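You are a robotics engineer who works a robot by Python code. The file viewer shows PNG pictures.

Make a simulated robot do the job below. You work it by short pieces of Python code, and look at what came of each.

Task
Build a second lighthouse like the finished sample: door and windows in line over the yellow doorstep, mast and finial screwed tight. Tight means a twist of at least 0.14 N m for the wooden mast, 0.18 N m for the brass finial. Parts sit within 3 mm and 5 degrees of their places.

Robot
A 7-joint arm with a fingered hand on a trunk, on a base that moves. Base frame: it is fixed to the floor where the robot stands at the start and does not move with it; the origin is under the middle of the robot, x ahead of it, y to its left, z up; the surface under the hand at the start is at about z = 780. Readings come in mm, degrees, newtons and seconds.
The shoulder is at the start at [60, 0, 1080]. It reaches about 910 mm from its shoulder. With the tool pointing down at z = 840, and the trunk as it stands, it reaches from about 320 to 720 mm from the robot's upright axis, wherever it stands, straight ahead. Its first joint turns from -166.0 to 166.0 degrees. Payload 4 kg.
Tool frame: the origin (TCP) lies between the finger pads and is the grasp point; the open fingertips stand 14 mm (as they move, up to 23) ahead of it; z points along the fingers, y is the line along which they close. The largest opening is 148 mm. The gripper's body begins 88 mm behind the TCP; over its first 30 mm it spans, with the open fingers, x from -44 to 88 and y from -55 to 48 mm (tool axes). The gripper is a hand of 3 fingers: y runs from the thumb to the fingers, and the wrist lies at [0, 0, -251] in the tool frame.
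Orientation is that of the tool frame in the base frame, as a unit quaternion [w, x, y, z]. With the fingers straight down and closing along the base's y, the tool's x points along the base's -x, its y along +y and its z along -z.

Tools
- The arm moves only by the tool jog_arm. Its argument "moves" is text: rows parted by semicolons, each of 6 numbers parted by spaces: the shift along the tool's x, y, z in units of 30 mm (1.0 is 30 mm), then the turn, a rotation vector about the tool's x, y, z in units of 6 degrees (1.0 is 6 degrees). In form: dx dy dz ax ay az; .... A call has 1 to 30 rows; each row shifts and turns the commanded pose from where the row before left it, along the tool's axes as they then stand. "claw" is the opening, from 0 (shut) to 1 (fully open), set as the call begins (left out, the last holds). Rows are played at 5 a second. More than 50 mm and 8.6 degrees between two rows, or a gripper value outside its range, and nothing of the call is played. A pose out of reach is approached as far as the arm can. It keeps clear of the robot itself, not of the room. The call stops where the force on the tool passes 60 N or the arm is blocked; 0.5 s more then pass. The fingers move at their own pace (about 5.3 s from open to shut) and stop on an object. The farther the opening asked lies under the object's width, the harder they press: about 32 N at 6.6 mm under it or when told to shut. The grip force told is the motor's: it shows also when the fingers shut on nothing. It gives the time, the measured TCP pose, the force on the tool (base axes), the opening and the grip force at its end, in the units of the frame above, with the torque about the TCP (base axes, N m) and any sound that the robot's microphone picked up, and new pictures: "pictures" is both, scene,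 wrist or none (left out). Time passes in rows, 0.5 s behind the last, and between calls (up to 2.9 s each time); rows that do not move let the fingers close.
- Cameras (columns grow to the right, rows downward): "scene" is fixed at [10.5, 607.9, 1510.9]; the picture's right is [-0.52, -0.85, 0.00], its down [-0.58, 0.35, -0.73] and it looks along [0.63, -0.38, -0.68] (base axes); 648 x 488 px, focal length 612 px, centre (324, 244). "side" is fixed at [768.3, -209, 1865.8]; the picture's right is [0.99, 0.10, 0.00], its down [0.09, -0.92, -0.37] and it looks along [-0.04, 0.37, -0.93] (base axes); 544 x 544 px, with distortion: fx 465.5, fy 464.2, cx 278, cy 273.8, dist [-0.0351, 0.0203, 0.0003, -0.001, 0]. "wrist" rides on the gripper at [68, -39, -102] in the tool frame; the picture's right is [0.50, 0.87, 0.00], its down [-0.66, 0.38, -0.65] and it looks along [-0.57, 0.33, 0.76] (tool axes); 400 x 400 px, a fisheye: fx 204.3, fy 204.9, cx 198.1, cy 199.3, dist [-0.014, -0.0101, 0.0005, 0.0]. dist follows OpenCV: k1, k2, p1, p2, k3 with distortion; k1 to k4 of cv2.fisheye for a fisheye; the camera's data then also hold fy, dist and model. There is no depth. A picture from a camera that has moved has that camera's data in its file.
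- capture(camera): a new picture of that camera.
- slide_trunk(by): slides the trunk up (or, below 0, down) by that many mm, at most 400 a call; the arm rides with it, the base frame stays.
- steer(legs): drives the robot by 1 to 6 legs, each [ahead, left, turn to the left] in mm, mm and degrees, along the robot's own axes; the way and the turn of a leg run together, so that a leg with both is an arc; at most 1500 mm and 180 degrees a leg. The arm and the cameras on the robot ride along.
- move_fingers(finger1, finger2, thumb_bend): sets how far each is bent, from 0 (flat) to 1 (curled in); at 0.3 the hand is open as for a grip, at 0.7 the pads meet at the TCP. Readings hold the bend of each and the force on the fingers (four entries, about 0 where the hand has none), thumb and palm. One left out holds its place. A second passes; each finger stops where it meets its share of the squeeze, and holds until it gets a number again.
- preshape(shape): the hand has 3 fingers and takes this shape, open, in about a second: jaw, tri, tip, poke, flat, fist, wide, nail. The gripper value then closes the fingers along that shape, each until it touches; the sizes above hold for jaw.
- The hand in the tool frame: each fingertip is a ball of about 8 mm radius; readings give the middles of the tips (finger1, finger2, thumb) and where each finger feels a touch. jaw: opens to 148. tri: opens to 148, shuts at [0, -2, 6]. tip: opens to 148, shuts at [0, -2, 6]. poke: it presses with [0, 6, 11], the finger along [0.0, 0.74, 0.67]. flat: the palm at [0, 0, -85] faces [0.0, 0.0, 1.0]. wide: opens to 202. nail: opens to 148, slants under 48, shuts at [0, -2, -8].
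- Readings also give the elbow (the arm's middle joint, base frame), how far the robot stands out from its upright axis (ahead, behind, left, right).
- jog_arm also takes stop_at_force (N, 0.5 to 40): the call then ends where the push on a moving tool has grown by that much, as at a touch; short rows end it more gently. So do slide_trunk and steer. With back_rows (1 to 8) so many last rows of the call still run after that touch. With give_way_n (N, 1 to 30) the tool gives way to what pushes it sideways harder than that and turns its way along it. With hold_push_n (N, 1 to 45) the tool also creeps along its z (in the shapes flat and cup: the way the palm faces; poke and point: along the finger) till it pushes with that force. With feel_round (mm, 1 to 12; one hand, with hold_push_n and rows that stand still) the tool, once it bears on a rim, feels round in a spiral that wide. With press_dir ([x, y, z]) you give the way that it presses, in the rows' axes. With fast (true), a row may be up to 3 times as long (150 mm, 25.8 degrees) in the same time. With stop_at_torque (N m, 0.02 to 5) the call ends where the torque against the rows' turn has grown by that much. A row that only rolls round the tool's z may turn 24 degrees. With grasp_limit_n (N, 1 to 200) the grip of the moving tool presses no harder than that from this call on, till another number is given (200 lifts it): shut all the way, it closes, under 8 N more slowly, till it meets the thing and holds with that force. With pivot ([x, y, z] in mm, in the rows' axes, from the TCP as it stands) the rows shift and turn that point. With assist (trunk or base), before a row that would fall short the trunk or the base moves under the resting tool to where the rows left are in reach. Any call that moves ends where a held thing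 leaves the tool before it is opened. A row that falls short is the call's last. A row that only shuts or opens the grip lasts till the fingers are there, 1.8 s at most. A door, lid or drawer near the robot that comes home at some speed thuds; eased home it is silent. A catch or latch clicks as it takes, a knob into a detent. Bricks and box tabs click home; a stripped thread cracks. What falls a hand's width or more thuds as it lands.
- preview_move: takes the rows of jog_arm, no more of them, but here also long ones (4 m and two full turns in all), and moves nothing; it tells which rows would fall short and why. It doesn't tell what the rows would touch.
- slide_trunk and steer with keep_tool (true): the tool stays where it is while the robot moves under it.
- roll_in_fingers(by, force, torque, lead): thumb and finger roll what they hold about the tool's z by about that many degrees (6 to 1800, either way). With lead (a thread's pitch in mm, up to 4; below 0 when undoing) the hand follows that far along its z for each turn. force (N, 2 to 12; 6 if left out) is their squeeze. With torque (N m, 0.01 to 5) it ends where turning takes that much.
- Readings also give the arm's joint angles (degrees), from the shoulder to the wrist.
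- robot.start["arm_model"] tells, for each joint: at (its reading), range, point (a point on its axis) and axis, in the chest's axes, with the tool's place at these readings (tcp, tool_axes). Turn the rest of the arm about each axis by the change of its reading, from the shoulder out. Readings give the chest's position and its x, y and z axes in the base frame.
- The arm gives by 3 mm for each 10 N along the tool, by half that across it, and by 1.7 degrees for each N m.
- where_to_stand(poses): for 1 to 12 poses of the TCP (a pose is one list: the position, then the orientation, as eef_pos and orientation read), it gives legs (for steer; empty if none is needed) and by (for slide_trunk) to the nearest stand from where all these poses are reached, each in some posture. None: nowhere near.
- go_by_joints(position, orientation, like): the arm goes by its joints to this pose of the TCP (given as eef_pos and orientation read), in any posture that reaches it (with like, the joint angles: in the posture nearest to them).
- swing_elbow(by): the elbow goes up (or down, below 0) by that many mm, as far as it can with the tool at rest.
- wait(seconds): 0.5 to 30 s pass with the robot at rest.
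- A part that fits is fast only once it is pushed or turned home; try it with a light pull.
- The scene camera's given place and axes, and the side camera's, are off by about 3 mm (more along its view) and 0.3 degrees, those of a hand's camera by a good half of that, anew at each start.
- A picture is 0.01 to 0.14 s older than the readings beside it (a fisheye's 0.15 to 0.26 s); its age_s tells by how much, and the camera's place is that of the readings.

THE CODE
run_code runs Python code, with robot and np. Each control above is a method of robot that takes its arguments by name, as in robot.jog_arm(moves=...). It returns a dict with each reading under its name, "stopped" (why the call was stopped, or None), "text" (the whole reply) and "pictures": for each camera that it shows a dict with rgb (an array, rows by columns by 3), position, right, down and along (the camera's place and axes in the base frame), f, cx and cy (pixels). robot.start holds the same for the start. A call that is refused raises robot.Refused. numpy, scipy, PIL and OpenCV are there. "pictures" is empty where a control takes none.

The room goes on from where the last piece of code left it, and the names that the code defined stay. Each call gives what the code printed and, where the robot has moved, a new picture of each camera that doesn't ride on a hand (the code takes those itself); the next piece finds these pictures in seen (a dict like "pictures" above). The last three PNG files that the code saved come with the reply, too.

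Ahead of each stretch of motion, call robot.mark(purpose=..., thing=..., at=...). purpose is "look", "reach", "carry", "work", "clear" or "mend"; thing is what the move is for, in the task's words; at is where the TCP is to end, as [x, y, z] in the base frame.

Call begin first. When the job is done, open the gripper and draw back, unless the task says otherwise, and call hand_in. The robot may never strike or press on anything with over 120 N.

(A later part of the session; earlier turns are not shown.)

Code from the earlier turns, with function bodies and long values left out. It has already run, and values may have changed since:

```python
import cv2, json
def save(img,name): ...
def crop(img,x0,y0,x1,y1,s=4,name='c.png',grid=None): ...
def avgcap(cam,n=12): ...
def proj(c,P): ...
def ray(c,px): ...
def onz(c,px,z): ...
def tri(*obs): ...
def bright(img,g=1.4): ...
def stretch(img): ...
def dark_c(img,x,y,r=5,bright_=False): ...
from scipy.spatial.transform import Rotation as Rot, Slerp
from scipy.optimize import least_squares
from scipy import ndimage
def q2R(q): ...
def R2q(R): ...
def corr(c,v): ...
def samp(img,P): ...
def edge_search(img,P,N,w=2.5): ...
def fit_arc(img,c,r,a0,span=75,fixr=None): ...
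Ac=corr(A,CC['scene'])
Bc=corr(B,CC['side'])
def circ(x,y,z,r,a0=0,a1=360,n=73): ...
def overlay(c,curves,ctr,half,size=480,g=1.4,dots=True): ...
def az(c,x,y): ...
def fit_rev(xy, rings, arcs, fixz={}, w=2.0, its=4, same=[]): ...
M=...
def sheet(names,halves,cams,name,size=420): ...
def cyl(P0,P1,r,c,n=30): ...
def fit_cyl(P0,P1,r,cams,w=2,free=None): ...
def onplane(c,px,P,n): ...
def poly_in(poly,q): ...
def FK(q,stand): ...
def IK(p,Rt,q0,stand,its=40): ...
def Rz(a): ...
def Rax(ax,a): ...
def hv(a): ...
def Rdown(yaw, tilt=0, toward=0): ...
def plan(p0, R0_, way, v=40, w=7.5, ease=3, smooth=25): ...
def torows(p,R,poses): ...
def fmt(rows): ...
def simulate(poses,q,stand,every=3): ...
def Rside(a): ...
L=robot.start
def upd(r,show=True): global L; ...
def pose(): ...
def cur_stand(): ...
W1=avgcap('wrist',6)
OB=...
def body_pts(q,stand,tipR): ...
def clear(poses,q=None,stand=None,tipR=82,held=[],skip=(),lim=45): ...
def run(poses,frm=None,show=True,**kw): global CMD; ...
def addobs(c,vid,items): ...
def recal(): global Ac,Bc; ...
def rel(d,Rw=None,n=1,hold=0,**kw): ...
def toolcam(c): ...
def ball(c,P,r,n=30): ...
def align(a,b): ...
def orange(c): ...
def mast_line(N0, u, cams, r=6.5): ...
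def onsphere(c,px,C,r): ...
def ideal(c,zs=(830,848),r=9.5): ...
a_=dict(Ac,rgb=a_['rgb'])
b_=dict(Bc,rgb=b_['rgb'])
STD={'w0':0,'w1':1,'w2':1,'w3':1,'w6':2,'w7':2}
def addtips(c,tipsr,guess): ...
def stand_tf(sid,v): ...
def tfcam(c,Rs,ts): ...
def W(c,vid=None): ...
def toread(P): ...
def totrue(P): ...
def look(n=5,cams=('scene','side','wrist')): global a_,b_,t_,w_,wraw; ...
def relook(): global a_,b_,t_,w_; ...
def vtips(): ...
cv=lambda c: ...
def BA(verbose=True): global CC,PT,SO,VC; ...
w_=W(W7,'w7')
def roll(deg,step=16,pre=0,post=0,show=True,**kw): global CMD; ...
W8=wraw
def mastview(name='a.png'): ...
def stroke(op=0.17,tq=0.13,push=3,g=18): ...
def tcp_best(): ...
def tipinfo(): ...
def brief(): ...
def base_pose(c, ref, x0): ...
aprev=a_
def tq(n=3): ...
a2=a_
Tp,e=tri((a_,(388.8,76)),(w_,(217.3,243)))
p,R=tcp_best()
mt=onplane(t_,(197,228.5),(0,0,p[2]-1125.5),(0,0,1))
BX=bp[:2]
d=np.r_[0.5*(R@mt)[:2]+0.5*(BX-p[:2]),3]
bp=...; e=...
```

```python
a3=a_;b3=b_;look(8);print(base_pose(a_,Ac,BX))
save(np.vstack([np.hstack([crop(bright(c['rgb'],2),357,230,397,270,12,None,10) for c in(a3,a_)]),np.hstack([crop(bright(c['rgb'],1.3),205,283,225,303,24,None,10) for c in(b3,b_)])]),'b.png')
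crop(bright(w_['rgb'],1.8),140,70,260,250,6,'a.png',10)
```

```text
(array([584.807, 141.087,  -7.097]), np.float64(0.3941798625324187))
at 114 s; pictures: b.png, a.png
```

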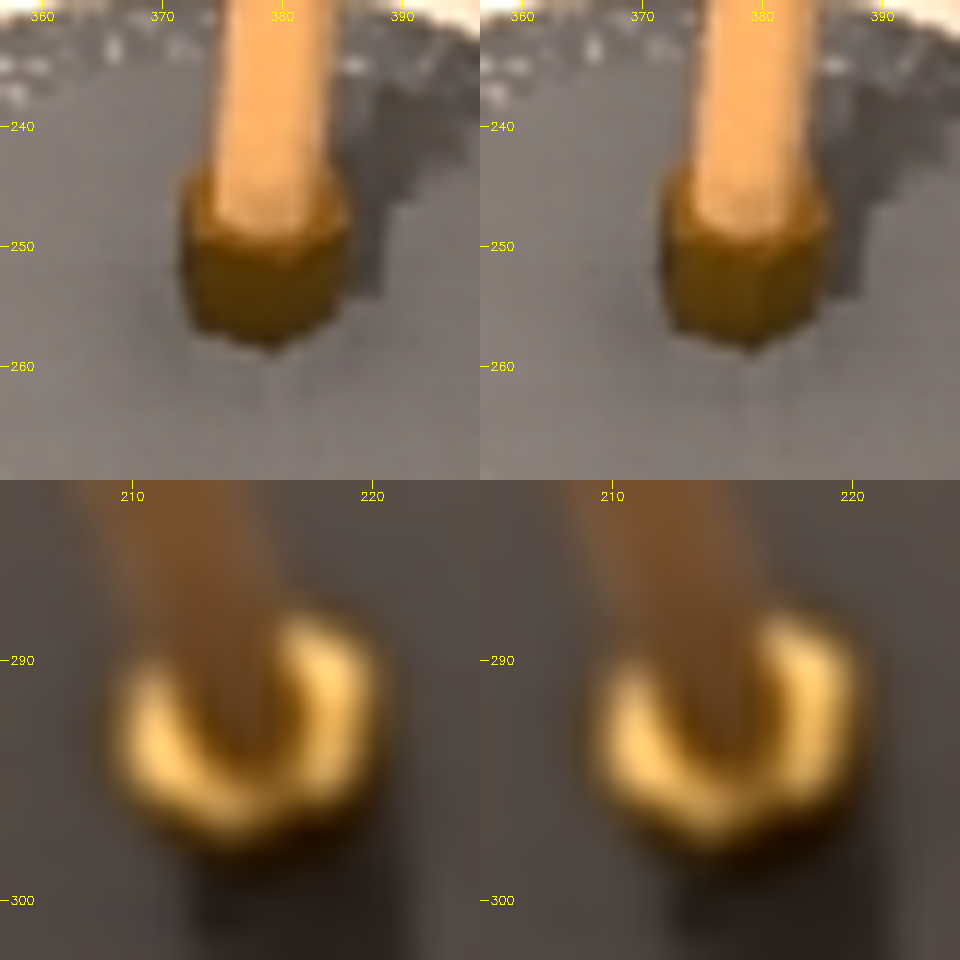

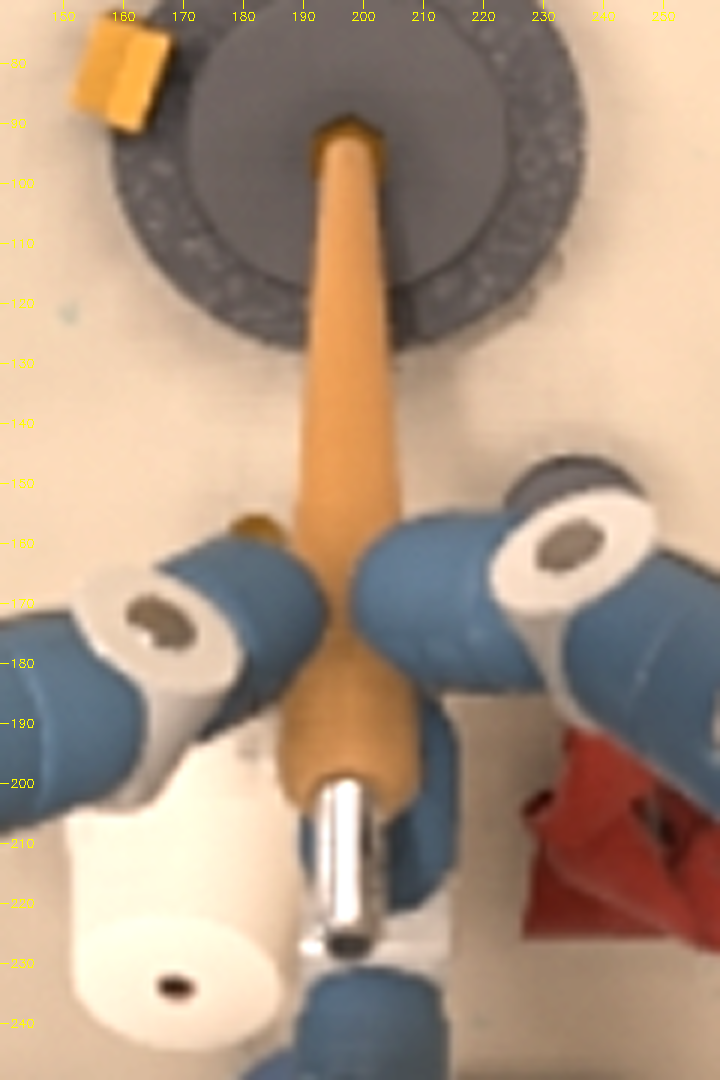

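```python
CMD=pose();rel([-0.5,-0.5,0],Rw=Rz(-6),n=2,show=False,grasp_limit_n=32);brief()
rel([0,0,3],Rw=Rz(8),hold=1,claw=0.45,show=False);brief()
look(8);bp,e=base_pose(a_,Ac,BX);print(bp,e)
save(np.vstack([np.hstack([crop(bright(c['rgb'],2),357,230,397,270,12,None,10) for c in(a3,a_)]),np.hstack([crop(bright(c['rgb'],1.3),205,283,225,303,24,None,10) for c in(b3,b_)])]),'b.png')
crop(bright(w_['rgb'],1.3),0,0,400,400,3,'a.png',20)
```

```text
t 115.0 j7 31.1 z 1090.8 F [2.5, 2.8, 7.1] Tz 0.09 ff [29.4, 37.3, 29.5] grip 31.4 ctr [ 0.2 -1. ] twist [-20. -15.   0.] r [ 9.3 13.  10.9]  
t 116.5 j7 23.3 z 1089.5 F [-1.2, -0.2, 0.0] Tz 0.0 ff [0.0, 0.0, 0.0] grip 0.1 ctr [ 0.3 -0.3] twist [ 1. -0. -0.] r [41.2 40.7 41.6]  
[584.799 141.076  -7.105] 0.3931700570227345
at 117 s; pictures: scene, side, b.png, a.png
```

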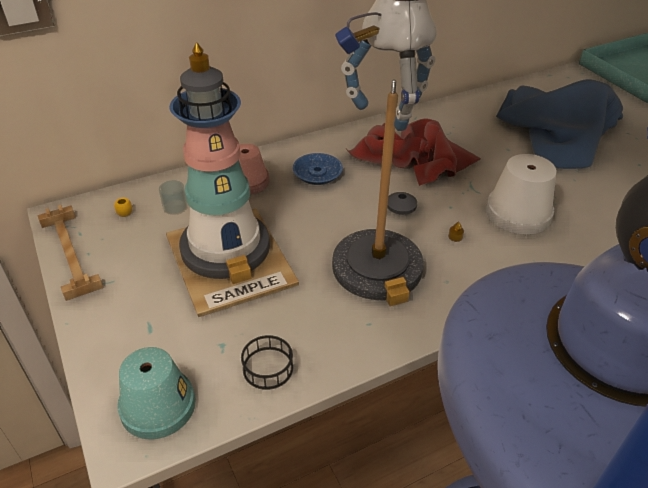

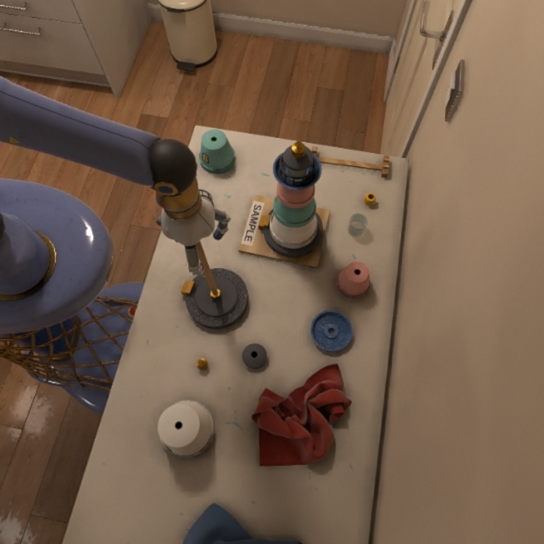

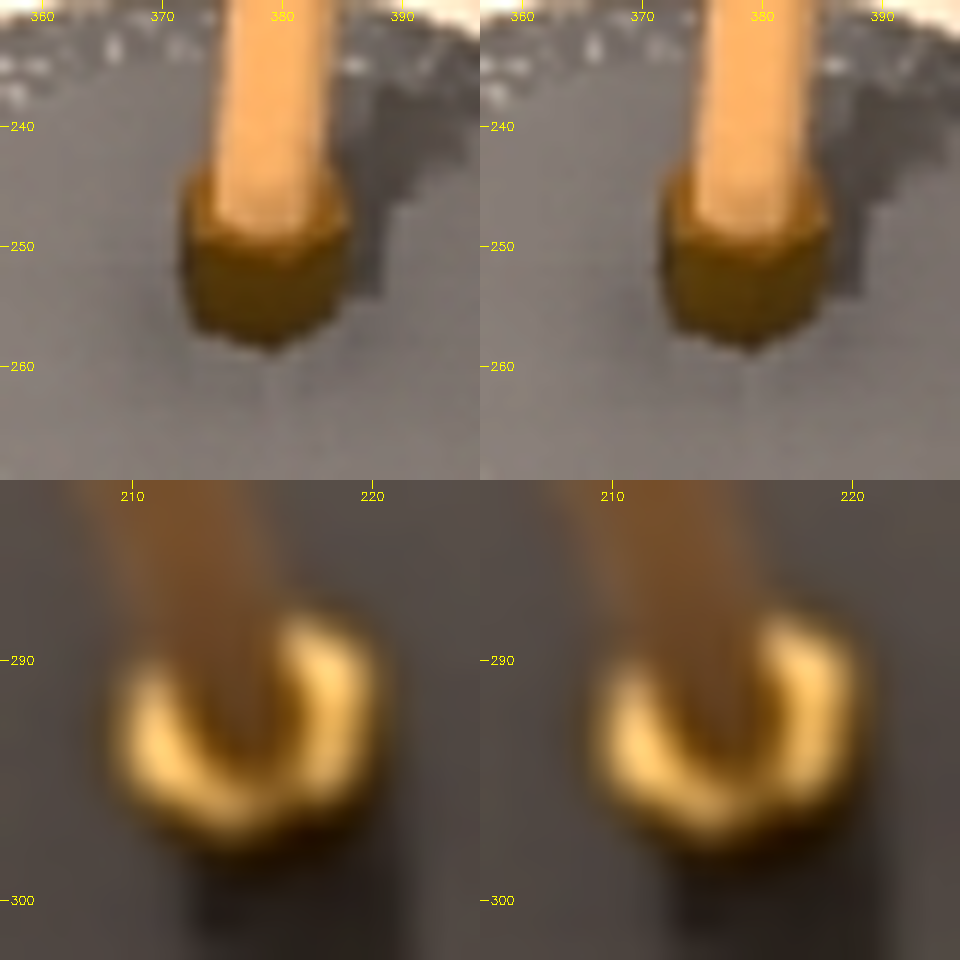

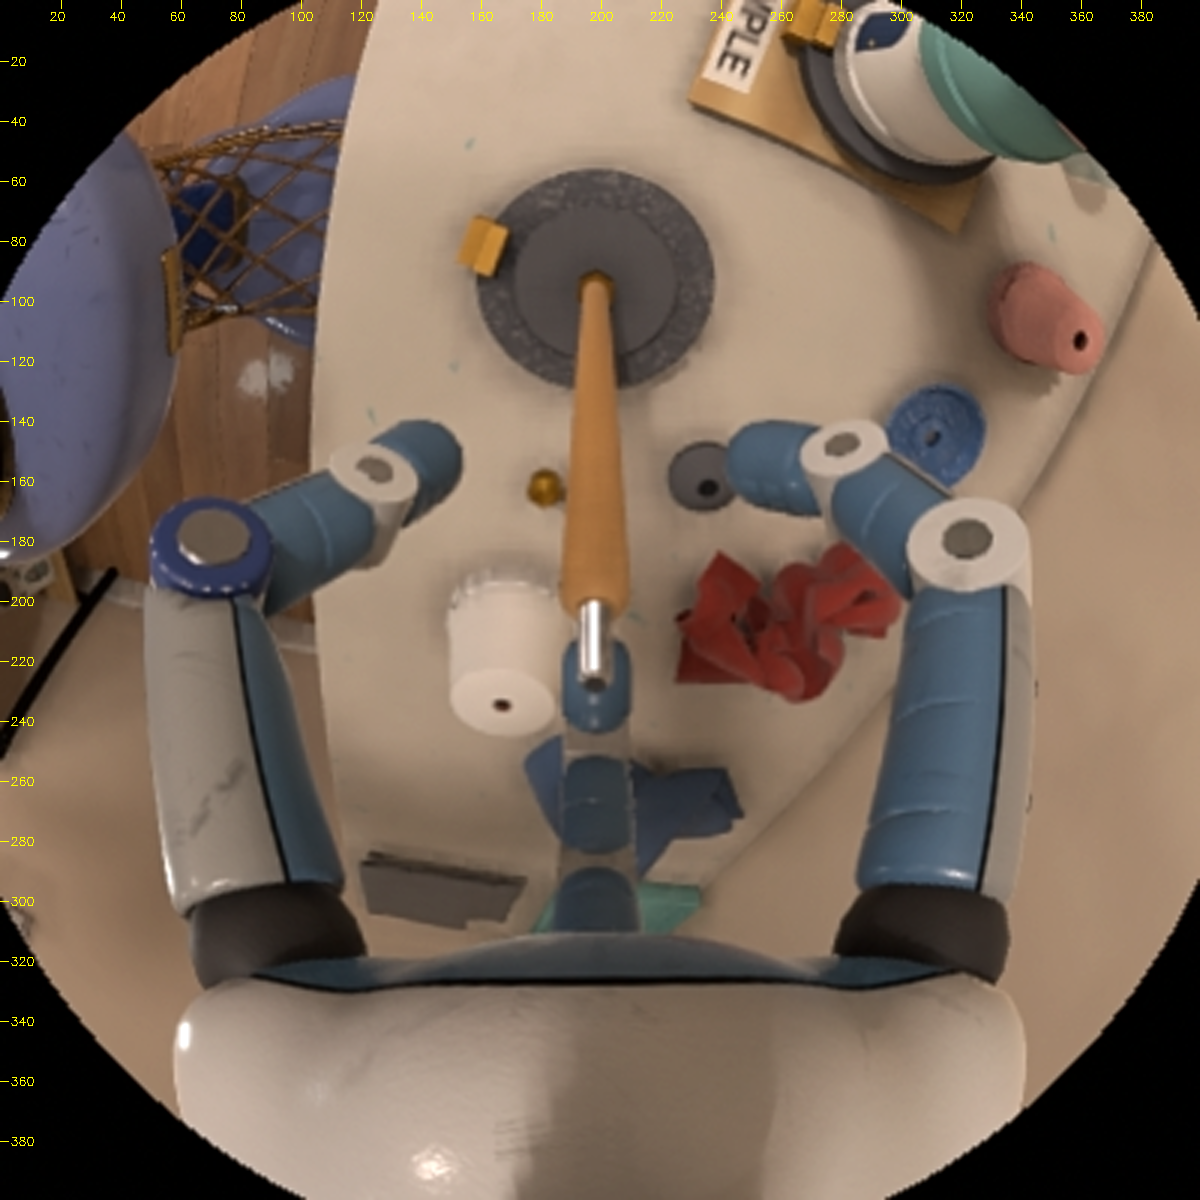

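```python
def hexfit(c,xy,v0,free):
    p=proj(c,[*xy,817])[0];x0,y0=int(p[0])-11,int(p[1])-5;Wd,Hd=23,17;S=8
    img=c['rgb'][y0:y0+Hd,x0:x0+Wd].astype(float).reshape(-1,3)
    gx,gy=np.meshgrid(x0-.5+(np.arange(Wd*S)+.5)/S,y0-.5+(np.arange(Hd*S)+.5)/S)
    def poly(Q):
        Q=np.array(Q);ar=np.sum(Q[:,0]*np.roll(Q[:,1],-1)-Q[:,1]*np.roll(Q[:,0],-1));d=np.full(gx.shape,9.)
        for a,b in zip(Q,np.roll(Q,-1,0)):
            n=np.array([-(b-a)[1],(b-a)[0]])*np.sign(ar)/max(np.linalg.norm(b-a),1e-9);d=np.minimum(d,(gx-a[0])*n[0]+(gy-a[1])*n[1])
        return np.clip(d*S+.5,0,1)
    def res(u):
        v=v0.copy();v[free]=u;an,dx,dy,r,z0,z1,bl=v;C=np.array(xy)+dx*hv(50)[:2]+dy*hv(140)[:2]
        V=lambda k,z:proj(c,np.r_[C+r*hv(an+60*k)[:2],z])[0]
        ms=[poly([V(k,z0),V(k+1,z0),V(k+1,z1),V(k,z1)]) for k in(-2,-1,0)]
        top=poly([V(k,z1) for k in range(6)]);b=az(c,*C)
        m=poly(np.vstack([proj(c,circ(*C,z1,6.7,b-90,b+90,9)),proj(c,circ(*C,z1+40,6.7,b+90,b+270,3))]))
        ms=ms+[top*(1-m),m];bg=np.clip(1-sum(ms),0,1);ms+=[bg,bg*(gx-p[0])/10,bg*(gy-p[1])/10,bg*np.clip((gx-p[0]),0,1)*np.clip(p[1]+3.5-gy,0,1)]
        Bm=np.stack([ndimage.gaussian_filter(k,bl*S).reshape(Hd,S,Wd,S).mean((1,3)).ravel() for k in ms],1)
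        return (Bm@np.linalg.lstsq(Bm,img,rcond=None)[0]-img).ravel()
    s=least_squares(res,v0[free],diff_step=None,x_scale=np.array([3,.3,.3,.3,.5,.5,.1])[free],loss='soft_l1',f_scale=3);v=v0.copy();v[free]=s.x;return v,np.sqrt(np.mean(s.fun**2))
v,e=hexfit(a_,(584.8,141.08),np.array([150,0,0,11.8,807,827,.35]),[0,1,3,4,5,6]);print(v,e)
for nm,c,xy,t in [('before',aprev,(586.15,142.165),-7.445),('at0.2',a2,(585.32,142.73),-8.38),('after slip',a3,(584.8,141.08),-7.09),('now',a_,(584.8,141.08),-7.1)]:
    u,e=hexfit(c,xy,v,[0,1,2]);print(nm,u[:3],'rel',u[0]-t,e)
```

```text
[153.948  -0.222   0.     11.971 811.23  828.496   0.402] 2.7252899090566753
before [161.953  -0.208  -0.075] rel 169.3982249607536 2.738569747268231
at0.2 [157.547  -0.099   0.015] rel 165.92738439454573 2.939097734435541
after slip [154.497  -0.235  -0.027] rel 161.58698703487872 2.688756961694041
now [153.948  -0.222   0.   ] rel 161.04845037519698 2.7252907954027323
at 117 s; pictures: none, as the robot has not moved
```

```python
BX=bp[:2].copy();W9=wraw;A9=a_;B9=b_
OB['mast']=[(*BX,7,1126)];OB['base']=[(*BX,75,808)]
addobs(W9,'w9',[('sp5',4,.3),('sp4',4,.3),('sp6',5,.4),('pink',5,.3),('roof',5,.3),('white',5,.3)])
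addobs(W8,'w8',[('sp5',4,.3),('sp4',4,.3),('sp3',4,.3),('sp1',5,.6),('pink',5,.3),('roof',6,.3),('teal',5,.3)])
STD.update(w8=2,w9=2);BA();recal();relook()
def unwrap(c,xy,z0,z1,r0,r1,a0=0,a1=360,s=4,g=1.5,tick=10):
    an=np.arange(a0,a1,1/s);zz=np.arange(z1,z0,-1/(s*1.2));AN,ZZ=np.meshgrid(np.radians(an),zz);RR=r0+(r1-r0)*(ZZ-z0)/(z1-z0)
    X=np.stack([xy[0]+RR*np.cos(AN),xy[1]+RR*np.sin(AN),ZZ],-1);q=proj(c,X.reshape(-1,3)).reshape(*AN.shape,2).astype(np.float32)
    im=cv2.remap(bright(c['rgb'],g),q[...,0],q[...,1],cv2.INTER_CUBIC)
    N=np.stack([np.cos(AN),np.sin(AN),np.full(AN.shape,(r0-r1)/(z1-z0))],-1);im[((c['position']-X)*N).sum(-1)<0]=0
    if tick:
        for a in range(int(np.ceil(a0/tick))*tick,int(a1),tick):
            x=int((a-a0)*s);cv2.line(im,(x,0),(x,8),(255,0,0),1);cv2.putText(im,str(a),(x-12,20),0,.38,(255,0,0),1)
    return im
def topview(c,xy,z,half=95,s=4,g=1.5):
    u=np.arange(-half,half,1/s);X,Y=np.meshgrid(u,-u);q=proj(c,np.c_[X.ravel()+xy[0],Y.ravel()+xy[1],np.full(X.size,z)]).reshape(*X.shape,2).astype(np.float32)
    return cv2.remap(bright(c['rgb'],g),q[...,0],q[...,1],cv2.INTER_CUBIC)
w9=W(W9,'w9')
ims=[topview(c,BX,809,95,2.6) for c in(a_,b_,w9)]
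for im in ims:
    cv2.line(im,(247,247),(int(247+247*np.cos(np.radians(164))),int(247-247*np.sin(np.radians(164)))),(255,0,0),1)
save(np.hstack(ims),'a.png')
save(np.vstack([unwrap(Bc,PT['white'],801,886,55,43),unwrap(Ac,PT['teal'],797,868,45,34),unwrap(W(W1,'w1'),PT['teal'],797,868,45,34)]),'b.png')
save(np.vstack([unwrap(Ac,PT['sampletip'],994,1052,36.5,27,120,230,6),unwrap(Ac,PT['sampletip'],920,991,45,34,120,230,6),unwrap(Ac,PT['sampletip'],829,914,55,43,120,230,6)]),'c.png')
```

```text
sp5 [156.119  47.769] [-0.043 -0.203]
sp4 [151.023 122.517] [ 0.03  -0.951]
sp6 [123.259 138.41 ] [ 0.073 -0.513]
pink [359.472 113.511] [-0.024 -0.435]
roof [235.77  162.919] [-0.163 -0.602]
white [167.436 235.482] [-0.514 -0.88 ]
sp5 [255.43   74.076] [0.114 0.217]
sp4 [185.408  33.361] [ 0.871 -1.039]
sp3 [96.23  68.715] [-0.311 -2.409]
sp1 [297.28  153.313] [-1.37   1.241]
pink [153.362 223.715] [-2.972 -1.403]
roof [112.966 104.693] [-0.812 -2.116]
teal [346.966 183.234] [-1.517  2.212]
cost 40.52515358408435 table 780.730607094511
  tip scene [0.235 0.272]
  tip scene [-0.184 -0.685]
  tip side [-0.326 -0.28 ]
  tip side [-0.647  1.061]
  tip2 [ 0.318 -0.502]
  tip2 [-0.4   -0.519]
  tip2 [0.166 0.502]
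  wtip [-0.065  0.829  0.439  0.063  0.331 -0.457]
  wtip [-0.345 -0.034 -0.29  -0.075 -0.539  0.07 ]
{'scene': array([ 3.196, -1.044,  1.37 , -0.017,  0.472,  0.06 ]), 'side': array([ 0.215, -0.276, -0.558, -0.069,  0.095, -0.118]), 'wrist': array([-0.541,  0.558, -0.268, -0.088,  0.244,  0.014])} [[ 1.551 -1.342]
 [ 1.739 -0.979]] {'w0': array([ 0.158, -0.304, -0.07 ,  0.007,  0.018,  0.102]), 'w1': array([-0.174, -0.044, -0.097, -0.082, -0.169,  0.142]), 'w2': array([-0.801, -0.199,  0.19 , -0.028, -0.1  , -0.125]), 'w3': array([ 0.577, -0.321,  0.24 ,  0.083, -0.017,  0.068]), 'w6': array([ 0.388,  0.06 , -0.167, -0.001,  0.224, -0.103]), 'w7': array([-0.199,  0.307, -1.042,  0.285,  0.175,  0.17 ]), 'w8': array([ 0.428, -0.124,  0.645, -0.115,  0.541, -0.829]), 'w9': array([ 0.178,  0.349, -0.231, -0.128, -0.022,  0.004])}
bead [946.404 457.47  807.543]
board1 [617.16  275.113 788.416]
board2 [638.673 441.494 788.589]
board3 [842.904 416.383 789.452]
corner [1053.205  609.438  780.736]
mt [ 586.999  150.144 1130.23 ]
nut [1022.285  561.453  811.138]
pink [912.854 219.551 852.597]
r1 [790.759 552.588 802.386]
r2 [796.371 612.166 802.108]
roof [692.22    9.291 806.921]
sampletip [ 750.708  341.885 1159.978]
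saucer [865.791  88.301 791.402]
sp1 [568.648 433.963 780.728]
sp2 [658.514 513.678 780.742]
sp3 [643.136 -69.977 780.722]
sp4 [496.972  62.323 780.699]
sp5 [489.585 223.318 780.731]
sp6 [434.591  17.434 780.707]
sp7 [871.273 546.633 780.718]
sp8 [896.021 514.771 780.731]
sp9 [732.775 619.575 780.801]
stb [587.842 151.084 808.696]
stud [587.813 151.092 824.853]
teal [521.561 551.319 868.515]
white [ 564.65  -166.27   885.804]
wt [735.074 585.401 812.612]
at 117 s; pictures: a.png, b.png, c.png
```

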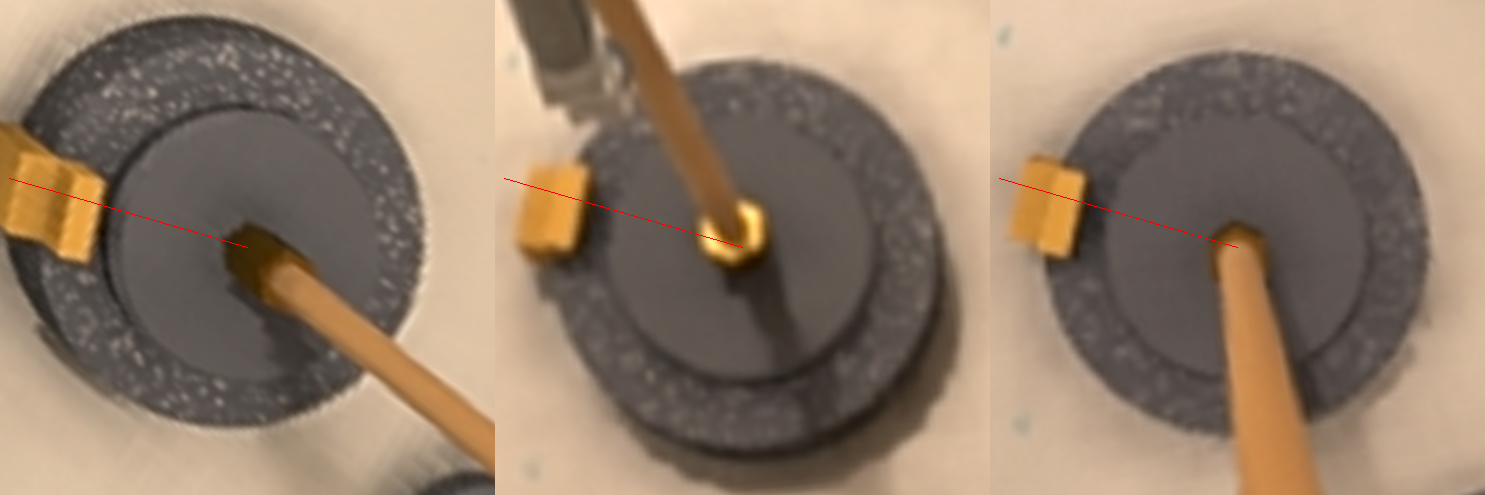

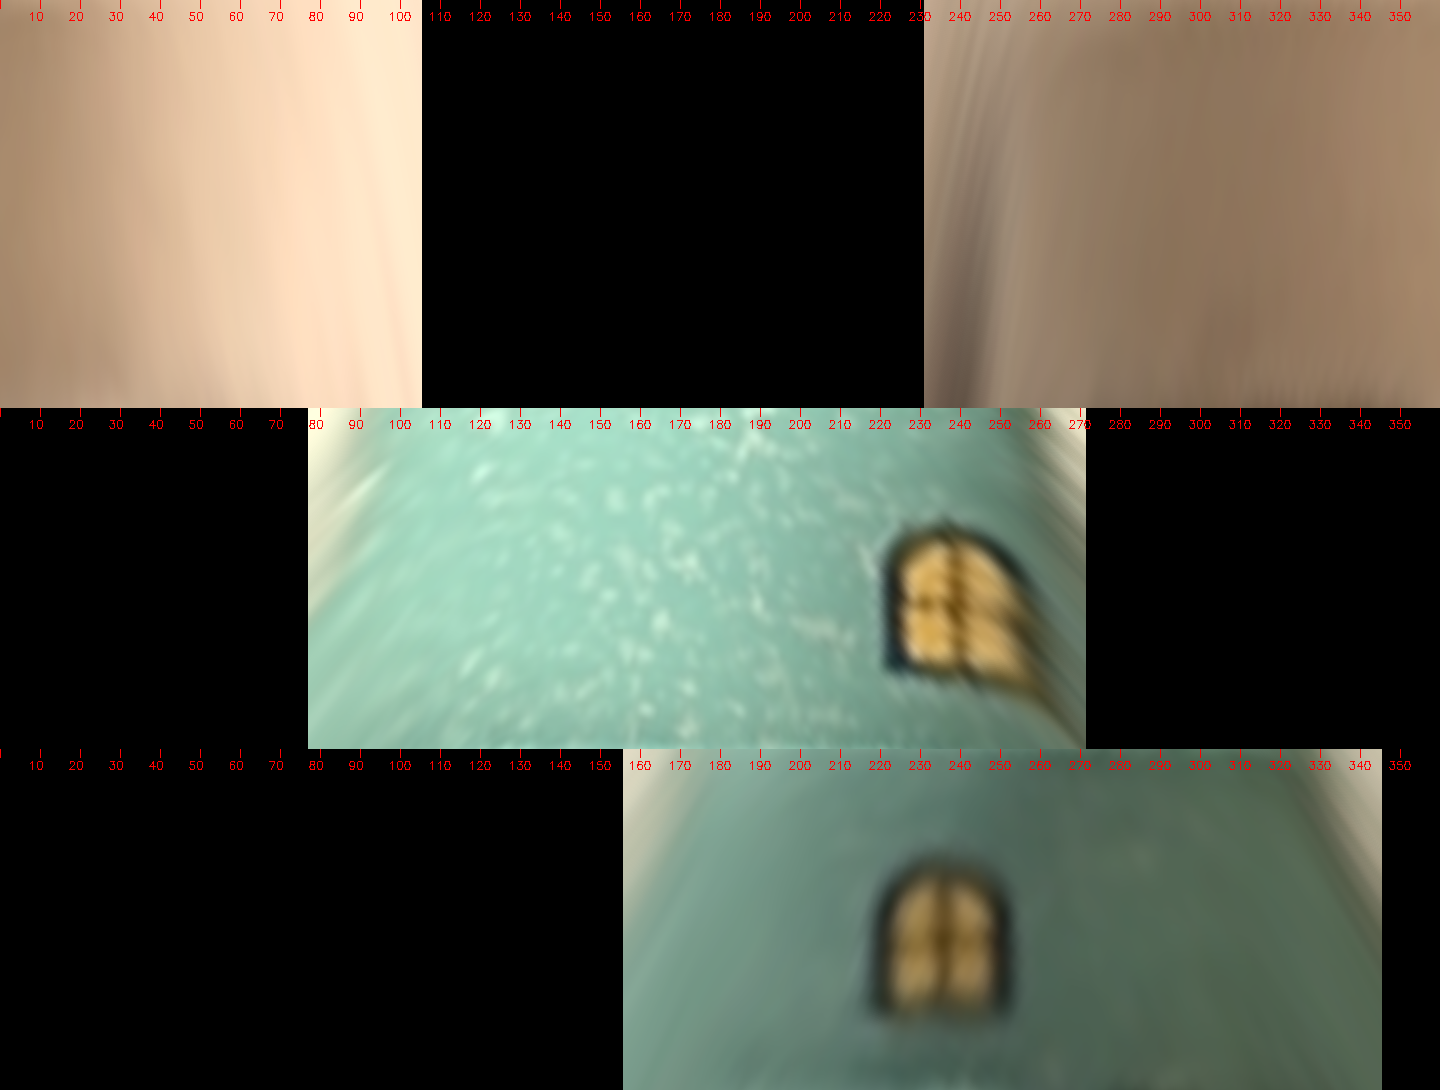

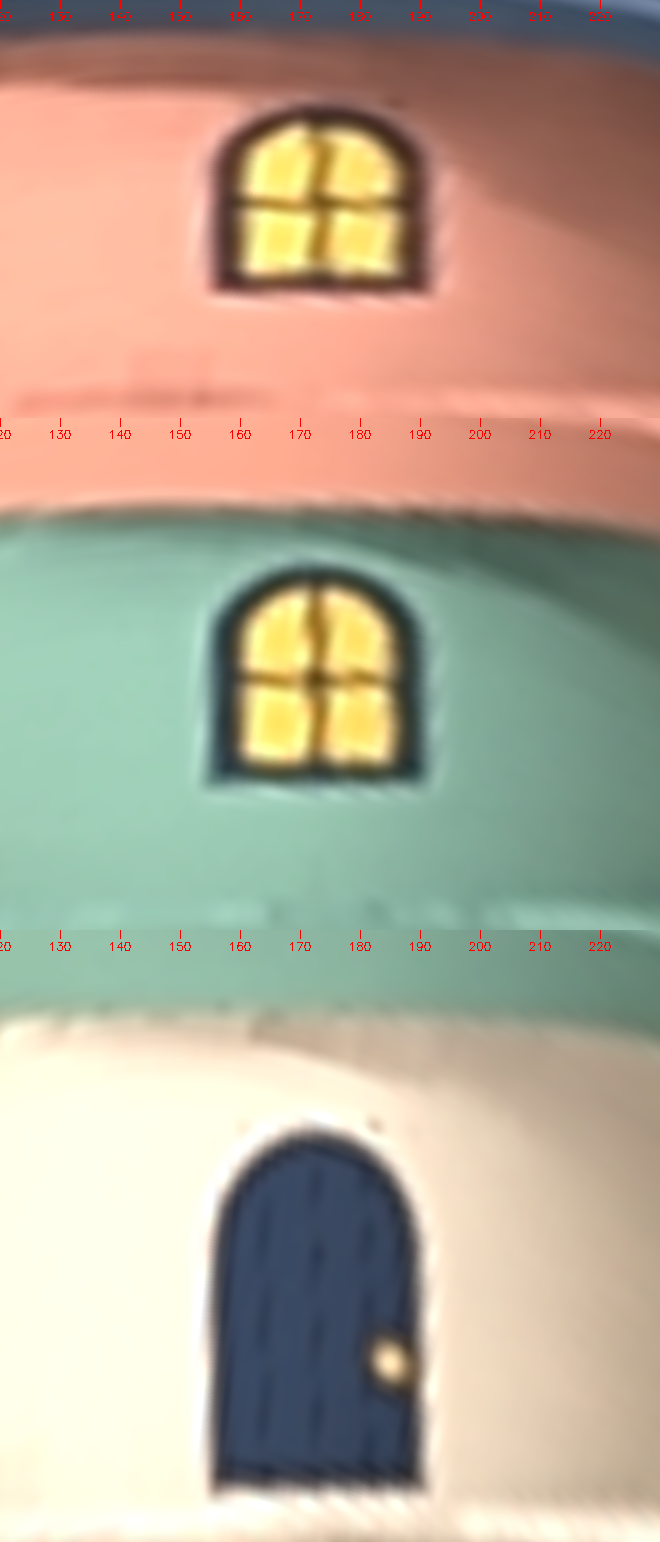

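```python
TZ=780.7;DOOR=169.2
b_of=lambda Rr:0.3+(81.7-Rr)/185.5
claw_of=lambda Rr:2*(Rr-7.7)/148
def pot_grip(rtop,slope,depth,theta,beta):
    th,be=np.radians([theta,beta]);a=np.array([0,np.sin(th),-np.cos(th)]);f=np.array([0,np.cos(th),np.sin(th)])
    rho=rtop+slope*depth+8.1;Rb=rho*np.cos(be)/.866;ax=np.array([0,Rb/2,5])-rho*np.sin(be)*f;top=ax+depth*a
    ys=np.linspace(-70,10,801);T=np.c_[0*ys,ys,0*ys+5]-top;dep=-(T@a);gap=-(T@f)-(rtop+slope*dep+8.1);i=np.abs(gap).argmin()
    return dict(top=top,a=a,Rf=Rb-2.7,Rt=-ys[i]-2.7,tdepth=dep[i],palm=ax[1]+(ax[2]+85)*np.tan(th)-6.5/np.cos(th)-48)
gw=pot_grip(43,.141,15,24,4);print(gw)
Rg=Rdown(20,24,110);G=PT['white']-Rg@gw['top'];print(G)
p,R=tcp_best();sl=Slerp([0,1],Rot.from_matrix([R,Rg]))
ps=plan(p,R,[(p+[0,0,70],sl(.12).as_matrix()),((578,40,1150),sl(.35).as_matrix()),(G+[0,10,130],sl(.85).as_matrix()),(G+[0,0,65],Rg)],w=8.2)
q=clear(ps+[(G,Rg)],tipR=68,lim=60);print(robot.preview_move(moves=fmt(torows(p,R,ps+[(G,Rg)])))['text'])
Rp=Rz(-64)@Rg;up=np.r_[BX,1245]-Rp@gw['top']
held=[(gw['top']-gw['a']*d,r) for d,r in((30,48),(60,52))]
q=clear(plan(G,Rg,[(G+[0,0,100],None),((570,-80,up[2]-40),Rz(-30)@Rg),((580,30,up[2]),Rz(-50)@Rg),(up,Rp)]),q,tipR=[60,60,33],held=held,skip=('white',),lim=60)
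q=clear(plan(up,Rp,[(up-[0,0,339],Rp)]),q,tipR=[60,60,33],skip=('white',),lim=60)
```

```text
{'top': array([  0.   ,  33.36 , -10.213]), 'a': array([ 0.   ,  0.407, -0.914]), 'Rf': np.float64(58.59950454339093), 'Rt': np.float64(33.099999999999994), 'tdepth': np.float64(42.02754917220794), 'palm': np.float64(11.54180893479628)}
[ 573.653 -191.004  862.905]
rows 20 ikerr 0.0 qend [  41.   60.   -3.   72.   14.   70. -161.] qmin [  -9.    4.  -13.   72.    2.   61. -161.] qmax [ 41.  60.  -3. 109.  21.  76.  21.] {'table': (36, 'fing', 19), 'white': (-3, 'fing', 19), 'mast': (18, 'fing', 5)}
every row is in reach
fingertips at the last pose, as now bent (base frame): [[534.0, -185.0, 867.0], [601.0, -160.0, 866.0], [587.0, -224.0, 841.0]]
rows 17 ikerr 0.0 qend [ 16.  -9.   5. 111.  23.  65. -65.] qmin [  16.   -9.   -7.   73.   14.   65. -161.] qmax [ 41.  59.   5. 111.  25.  87. -65.] {'table': (3, 'held', 0), 'mast': (7, 'held', 16)}
rows 12 ikerr 0.0 qend [  40.   36.   33.  137.   89.    3. -150.] qmin [  15.   -8.    4.  113.   23.    3. -150.] qmax [ 40.  36.  33. 137.  89.  64. -66.] {'base': (44, 'fing', 11), 'mast': (22, 'hand', 7)}
at 117 s; pictures: scene, side
```

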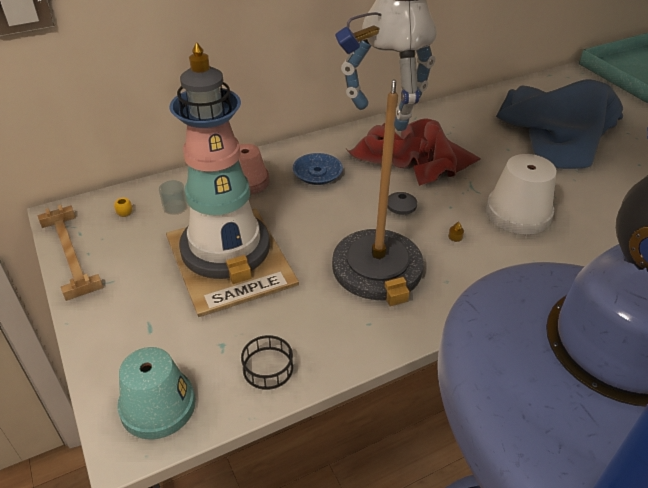

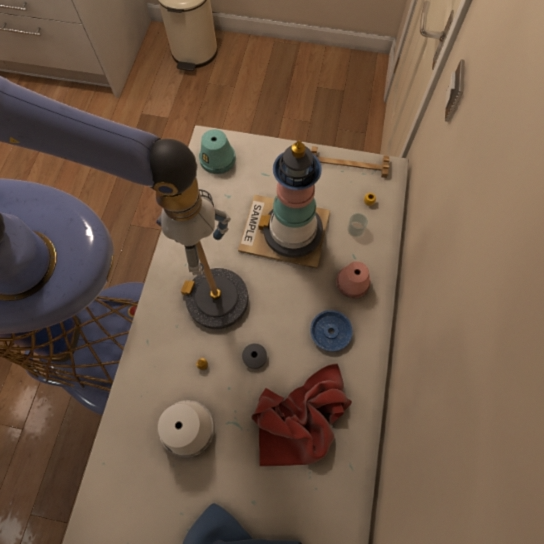

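```python
def grip_pose(g,top,phi,theta,ex=90):
    Rc=Rdown(phi-90,theta,phi);return np.array(top)-Rc@g['top'],Rc@Rz(90-ex)
G,Rg=grip_pose(gw,PT['white'],155,24,210);top_t=Rg.T@(PT['white']-G);ax_t=Rg.T@[0,0,1.]
p,R=tcp_best();sl=Slerp([0,1],Rot.from_matrix([R,Rg]))
ps=plan(p,R,[(p+[0,0,75],None),((585,40,1150),sl(.3).as_matrix()),(G+[0,10,130],sl(.85).as_matrix()),(G+[0,0,65],Rg)])
q=clear(ps+[(G,Rg)],tipR=68,lim=60);print(robot.preview_move(moves=fmt(torows(p,R,ps+[(G,Rg)])))['text'])
Rp=Rz(-64)@Rg;up=np.r_[BX,1245]-Rp@top_t
q=clear(plan(G,Rg,[(G+[0,0,100],None),((590,-80,up[2]-40),Rz(-30)@Rg),((585,30,up[2]),Rz(-50)@Rg),(up,Rp)]),q,tipR=[33,60,60],skip=('white',),lim=60)
q=clear(plan(up,Rp,[(up-[0,0,339],Rp)]),q,tipR=[33,60,60],skip=('white',),lim=60)
```

```text
rows 17 ikerr 0.0 qend [ 22.  65. -21.  67.  15.  75.  42.] qmin [ -9.   7. -22.  67.   1.  61.  24.] qmax [ 22.  65.  -5. 109.  15.  81.  42.] {'table': (36, 'fing', 16), 'white': (-3, 'fing', 16), 'mast': (46, 'fing', 0)}
every row is in reach
fingertips at the last pose, as now bent (base frame): [[622.0, -192.0, 842.0], [556.0, -200.0, 866.0], [585.0, -136.0, 866.0]]
rows 17 ikerr 0.0 qend [-13.   9. -29.  93.  27.  87. 129.] qmin [-13.   9. -31.  67.  13.  76.  42.] qmax [ 22.  64. -21.  93.  27. 105. 129.] {}
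rows 12 ikerr 0.0 qend [ -3.  40. -19. 117.  54.  46.  91.] qmin [-13.   9. -29.  95.  27.  46.  91.] qmax [ -3.  40. -19. 117.  54.  86. 128.] {'base': (44, 'fing', 11), 'mast': (22, 'hand', 7)}
at 117 s; pictures: scene, side
```

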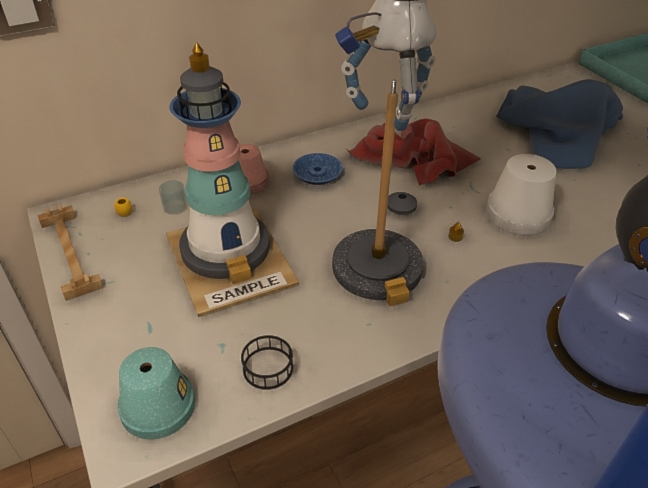

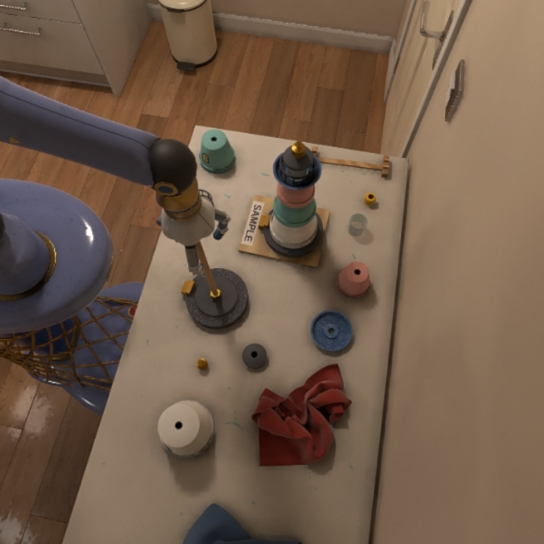

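```python
robot.mark(purpose='reach',thing='white pot with the door',at=G.tolist())
run(ps,frm=(p,R),claw=0.82)
look()
M['white']=(PT['white'][:2],[(885.8,7.7),(885.8,43),(801,58),(TZ,58)])
def show_part(n,half,cams=None,name='a.png',extra=[],size=500):
    xy,rs=M[n];zc=np.mean([max(z for z,r in rs),min(z for z,r in rs)])
    save(np.hstack([overlay(c,[circ(*xy,z,r,n=49) for z,r in rs]+extra,[*xy,zc],half*c['f']/np.linalg.norm(c['position']-[*xy,zc]),size,1.3) for c in (cams or (a_,b_,w_))]),name)
show_part('white',100)
print(tcp_best()[0],G+[0,0,65])
```

```text
t 120.2 stop None | p [590.9, -178.3, 927.3] F [0.7, 0.5, -0.5] T [0.01, -0.02, 0.03] open 119.3 grip 0.0 
  bend [0.37, 0.37, 0.38] ff [0.0, 0.1, 0.0, 0.0, 0.0, 0.0] tips [[58.9, 34.5, 6.0], [-60.0, 34.5, 6.2], [0.1, -68.3, 6.1]] 
  q [21.9, 58.4, -21.7, 67.0, 13.1, 81.3, 41.9] {"joints allow a turn about the tool's z of": [150.0, -240.0]}
  err [ 2.394 -0.906 -0.605] [0.06  0.257 0.403]
[ 590.493 -178.272  927.756] [ 588.506 -177.394  927.905]
at 120 s; pictures: scene, side, a.png
```

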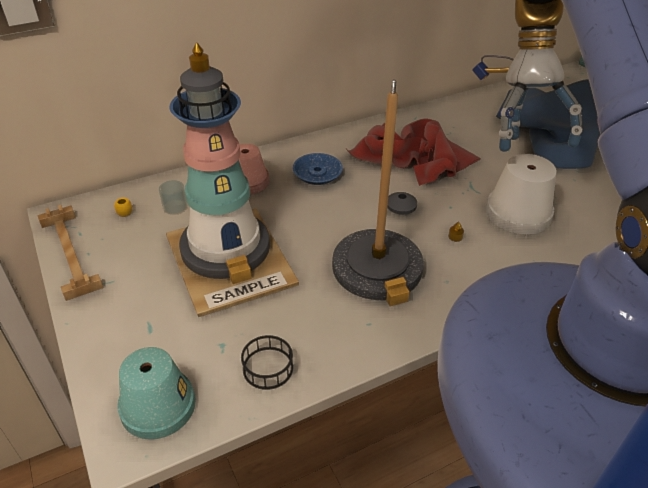

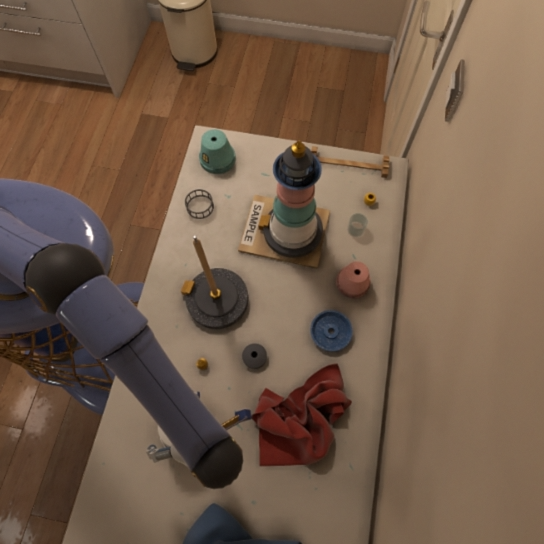

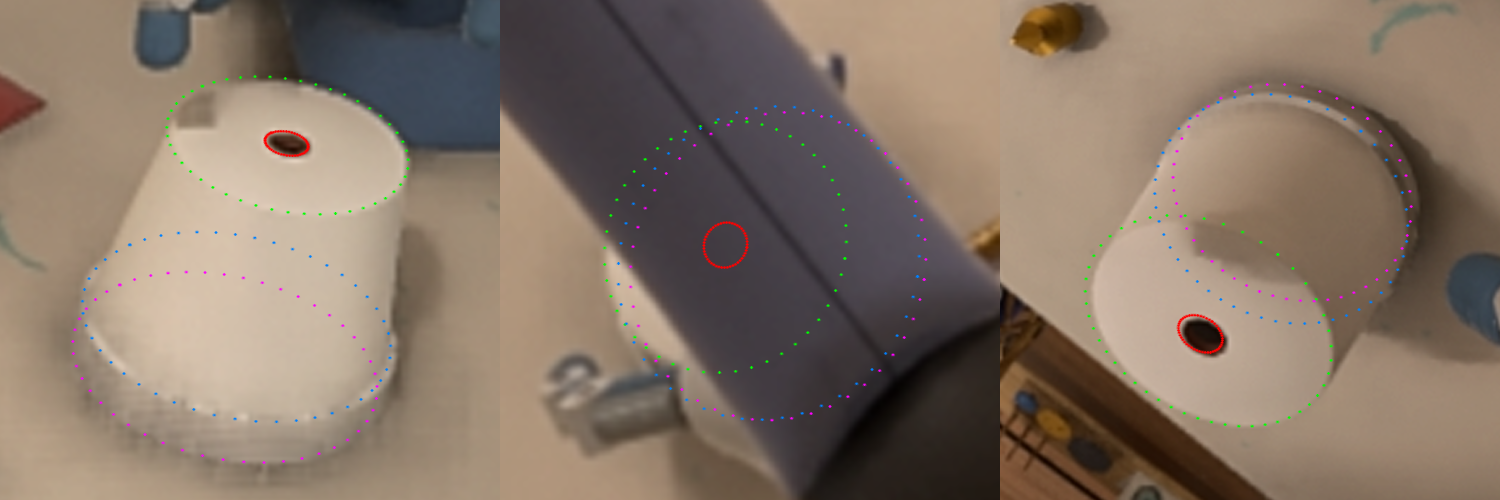

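```python
xy,rs,e=fit_rev(M['white'][0],[(885.8,7.7),(885.8,42.3)],[(w_,0,0,354),(w_,1,100,260)],fixz={0:885.8,1:885.8});print(xy,rs,e)
xy2,rs2,e=fit_rev(M['white'][0],[(885.8,7.7),(885.8,42.3)],[(w_,0,0,354),(w_,1,100,260),(a_,0,0,354),(a_,1,100,260),(Bc,0,0,354),(Bc,1,-60,60),(Bc,1,120,240)]);print(xy2,rs2,e)
pcam=w_['position']-pose()[1]@t_['position'];print(pcam,pose()[0])
```

```text
[ 564.442 -168.161] [[885.801   7.682]
 [885.799  41.313]] 0.1899987004842123
[ 564.123 -167.647] [[885.337   7.437]
 [884.824  41.985]] 0.3910507813401441
[ 590.087 -178.245  928.213] [ 590.9 -178.3  927.3]
at 120 s; pictures: none, as the robot has not moved
```

```python
gw=pot_grip(41.8,.144,15,24,4);top=np.array([564.3,-167.9,885.6])
G,Rg=grip_pose(gw,top,155,24,210);top_t=Rg.T@(top-G);ax_t=Rg.T@[0,0,1.]
p,R=tcp_best();p=0.5*(p+pcam)
run(plan(p,R,[(G+[0,0,30],Rg),(G,Rg)],v=22,smooth=5),frm=(p,R),grasp_limit_n=14)
look(3)
def pot_curves(top,a,prof):
    Q=align(np.array([0,0,1.]),np.array(a));return [circ(0,0,-d,r,n=49)@Q.T+top for d,r in prof]
PROF={'white':[(0,7.6),(0,41.8),(85,58),(105,58)],'teal':[(0,7.6),(0,33.5),(71,48),(87.5,48)],'pink':[(0,7.6),(0,26.7),(58,40),(72,40)]}
def tview(curves,name='a.png',size=900): save(overlay(t_,curves,t_['position']+t_['along']*100,200,size,1.3),name)
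tview(pot_curves(top_t,ax_t,PROF['white']));print(gw,b_of(gw['Rf']),b_of(gw['Rt']))
```

```text
t 121.6 stop None | p [587.1, -179.6, 862.8] F [-0.2, 0.1, -0.1] T [-0.02, 0.01, -0.04] open 119.3 grip 0.2 
  bend [0.37, 0.37, 0.38] ff [0.0, 0.1, 0.0, 0.1, 0.0, 0.0] tips [[58.9, 34.5, 6.0], [-60.0, 34.5, 6.2], [0.1, -68.3, 6.1]] 
  q [22.6, 64.3, -20.5, 67.5, 14.5, 74.6, 42.1] {"joints allow a turn about the tool's z of": [150.0, -250.0]}
  err [-0.578 -0.799 -0.172] [-0.128 -0.173 -0.073]
{'top': array([  0.   ,  32.768, -10.18 ]), 'a': array([ 0.   ,  0.407, -0.914]), 'Rf': np.float64(57.26903516919912), 'Rt': np.float64(32.49999999999999), 'tdepth': np.float64(41.5129318628755), 'palm': np.float64(10.964767699378612)} 0.4317033144517568 0.5652291105121294
at 122 s; pictures: scene, side, a.png
```

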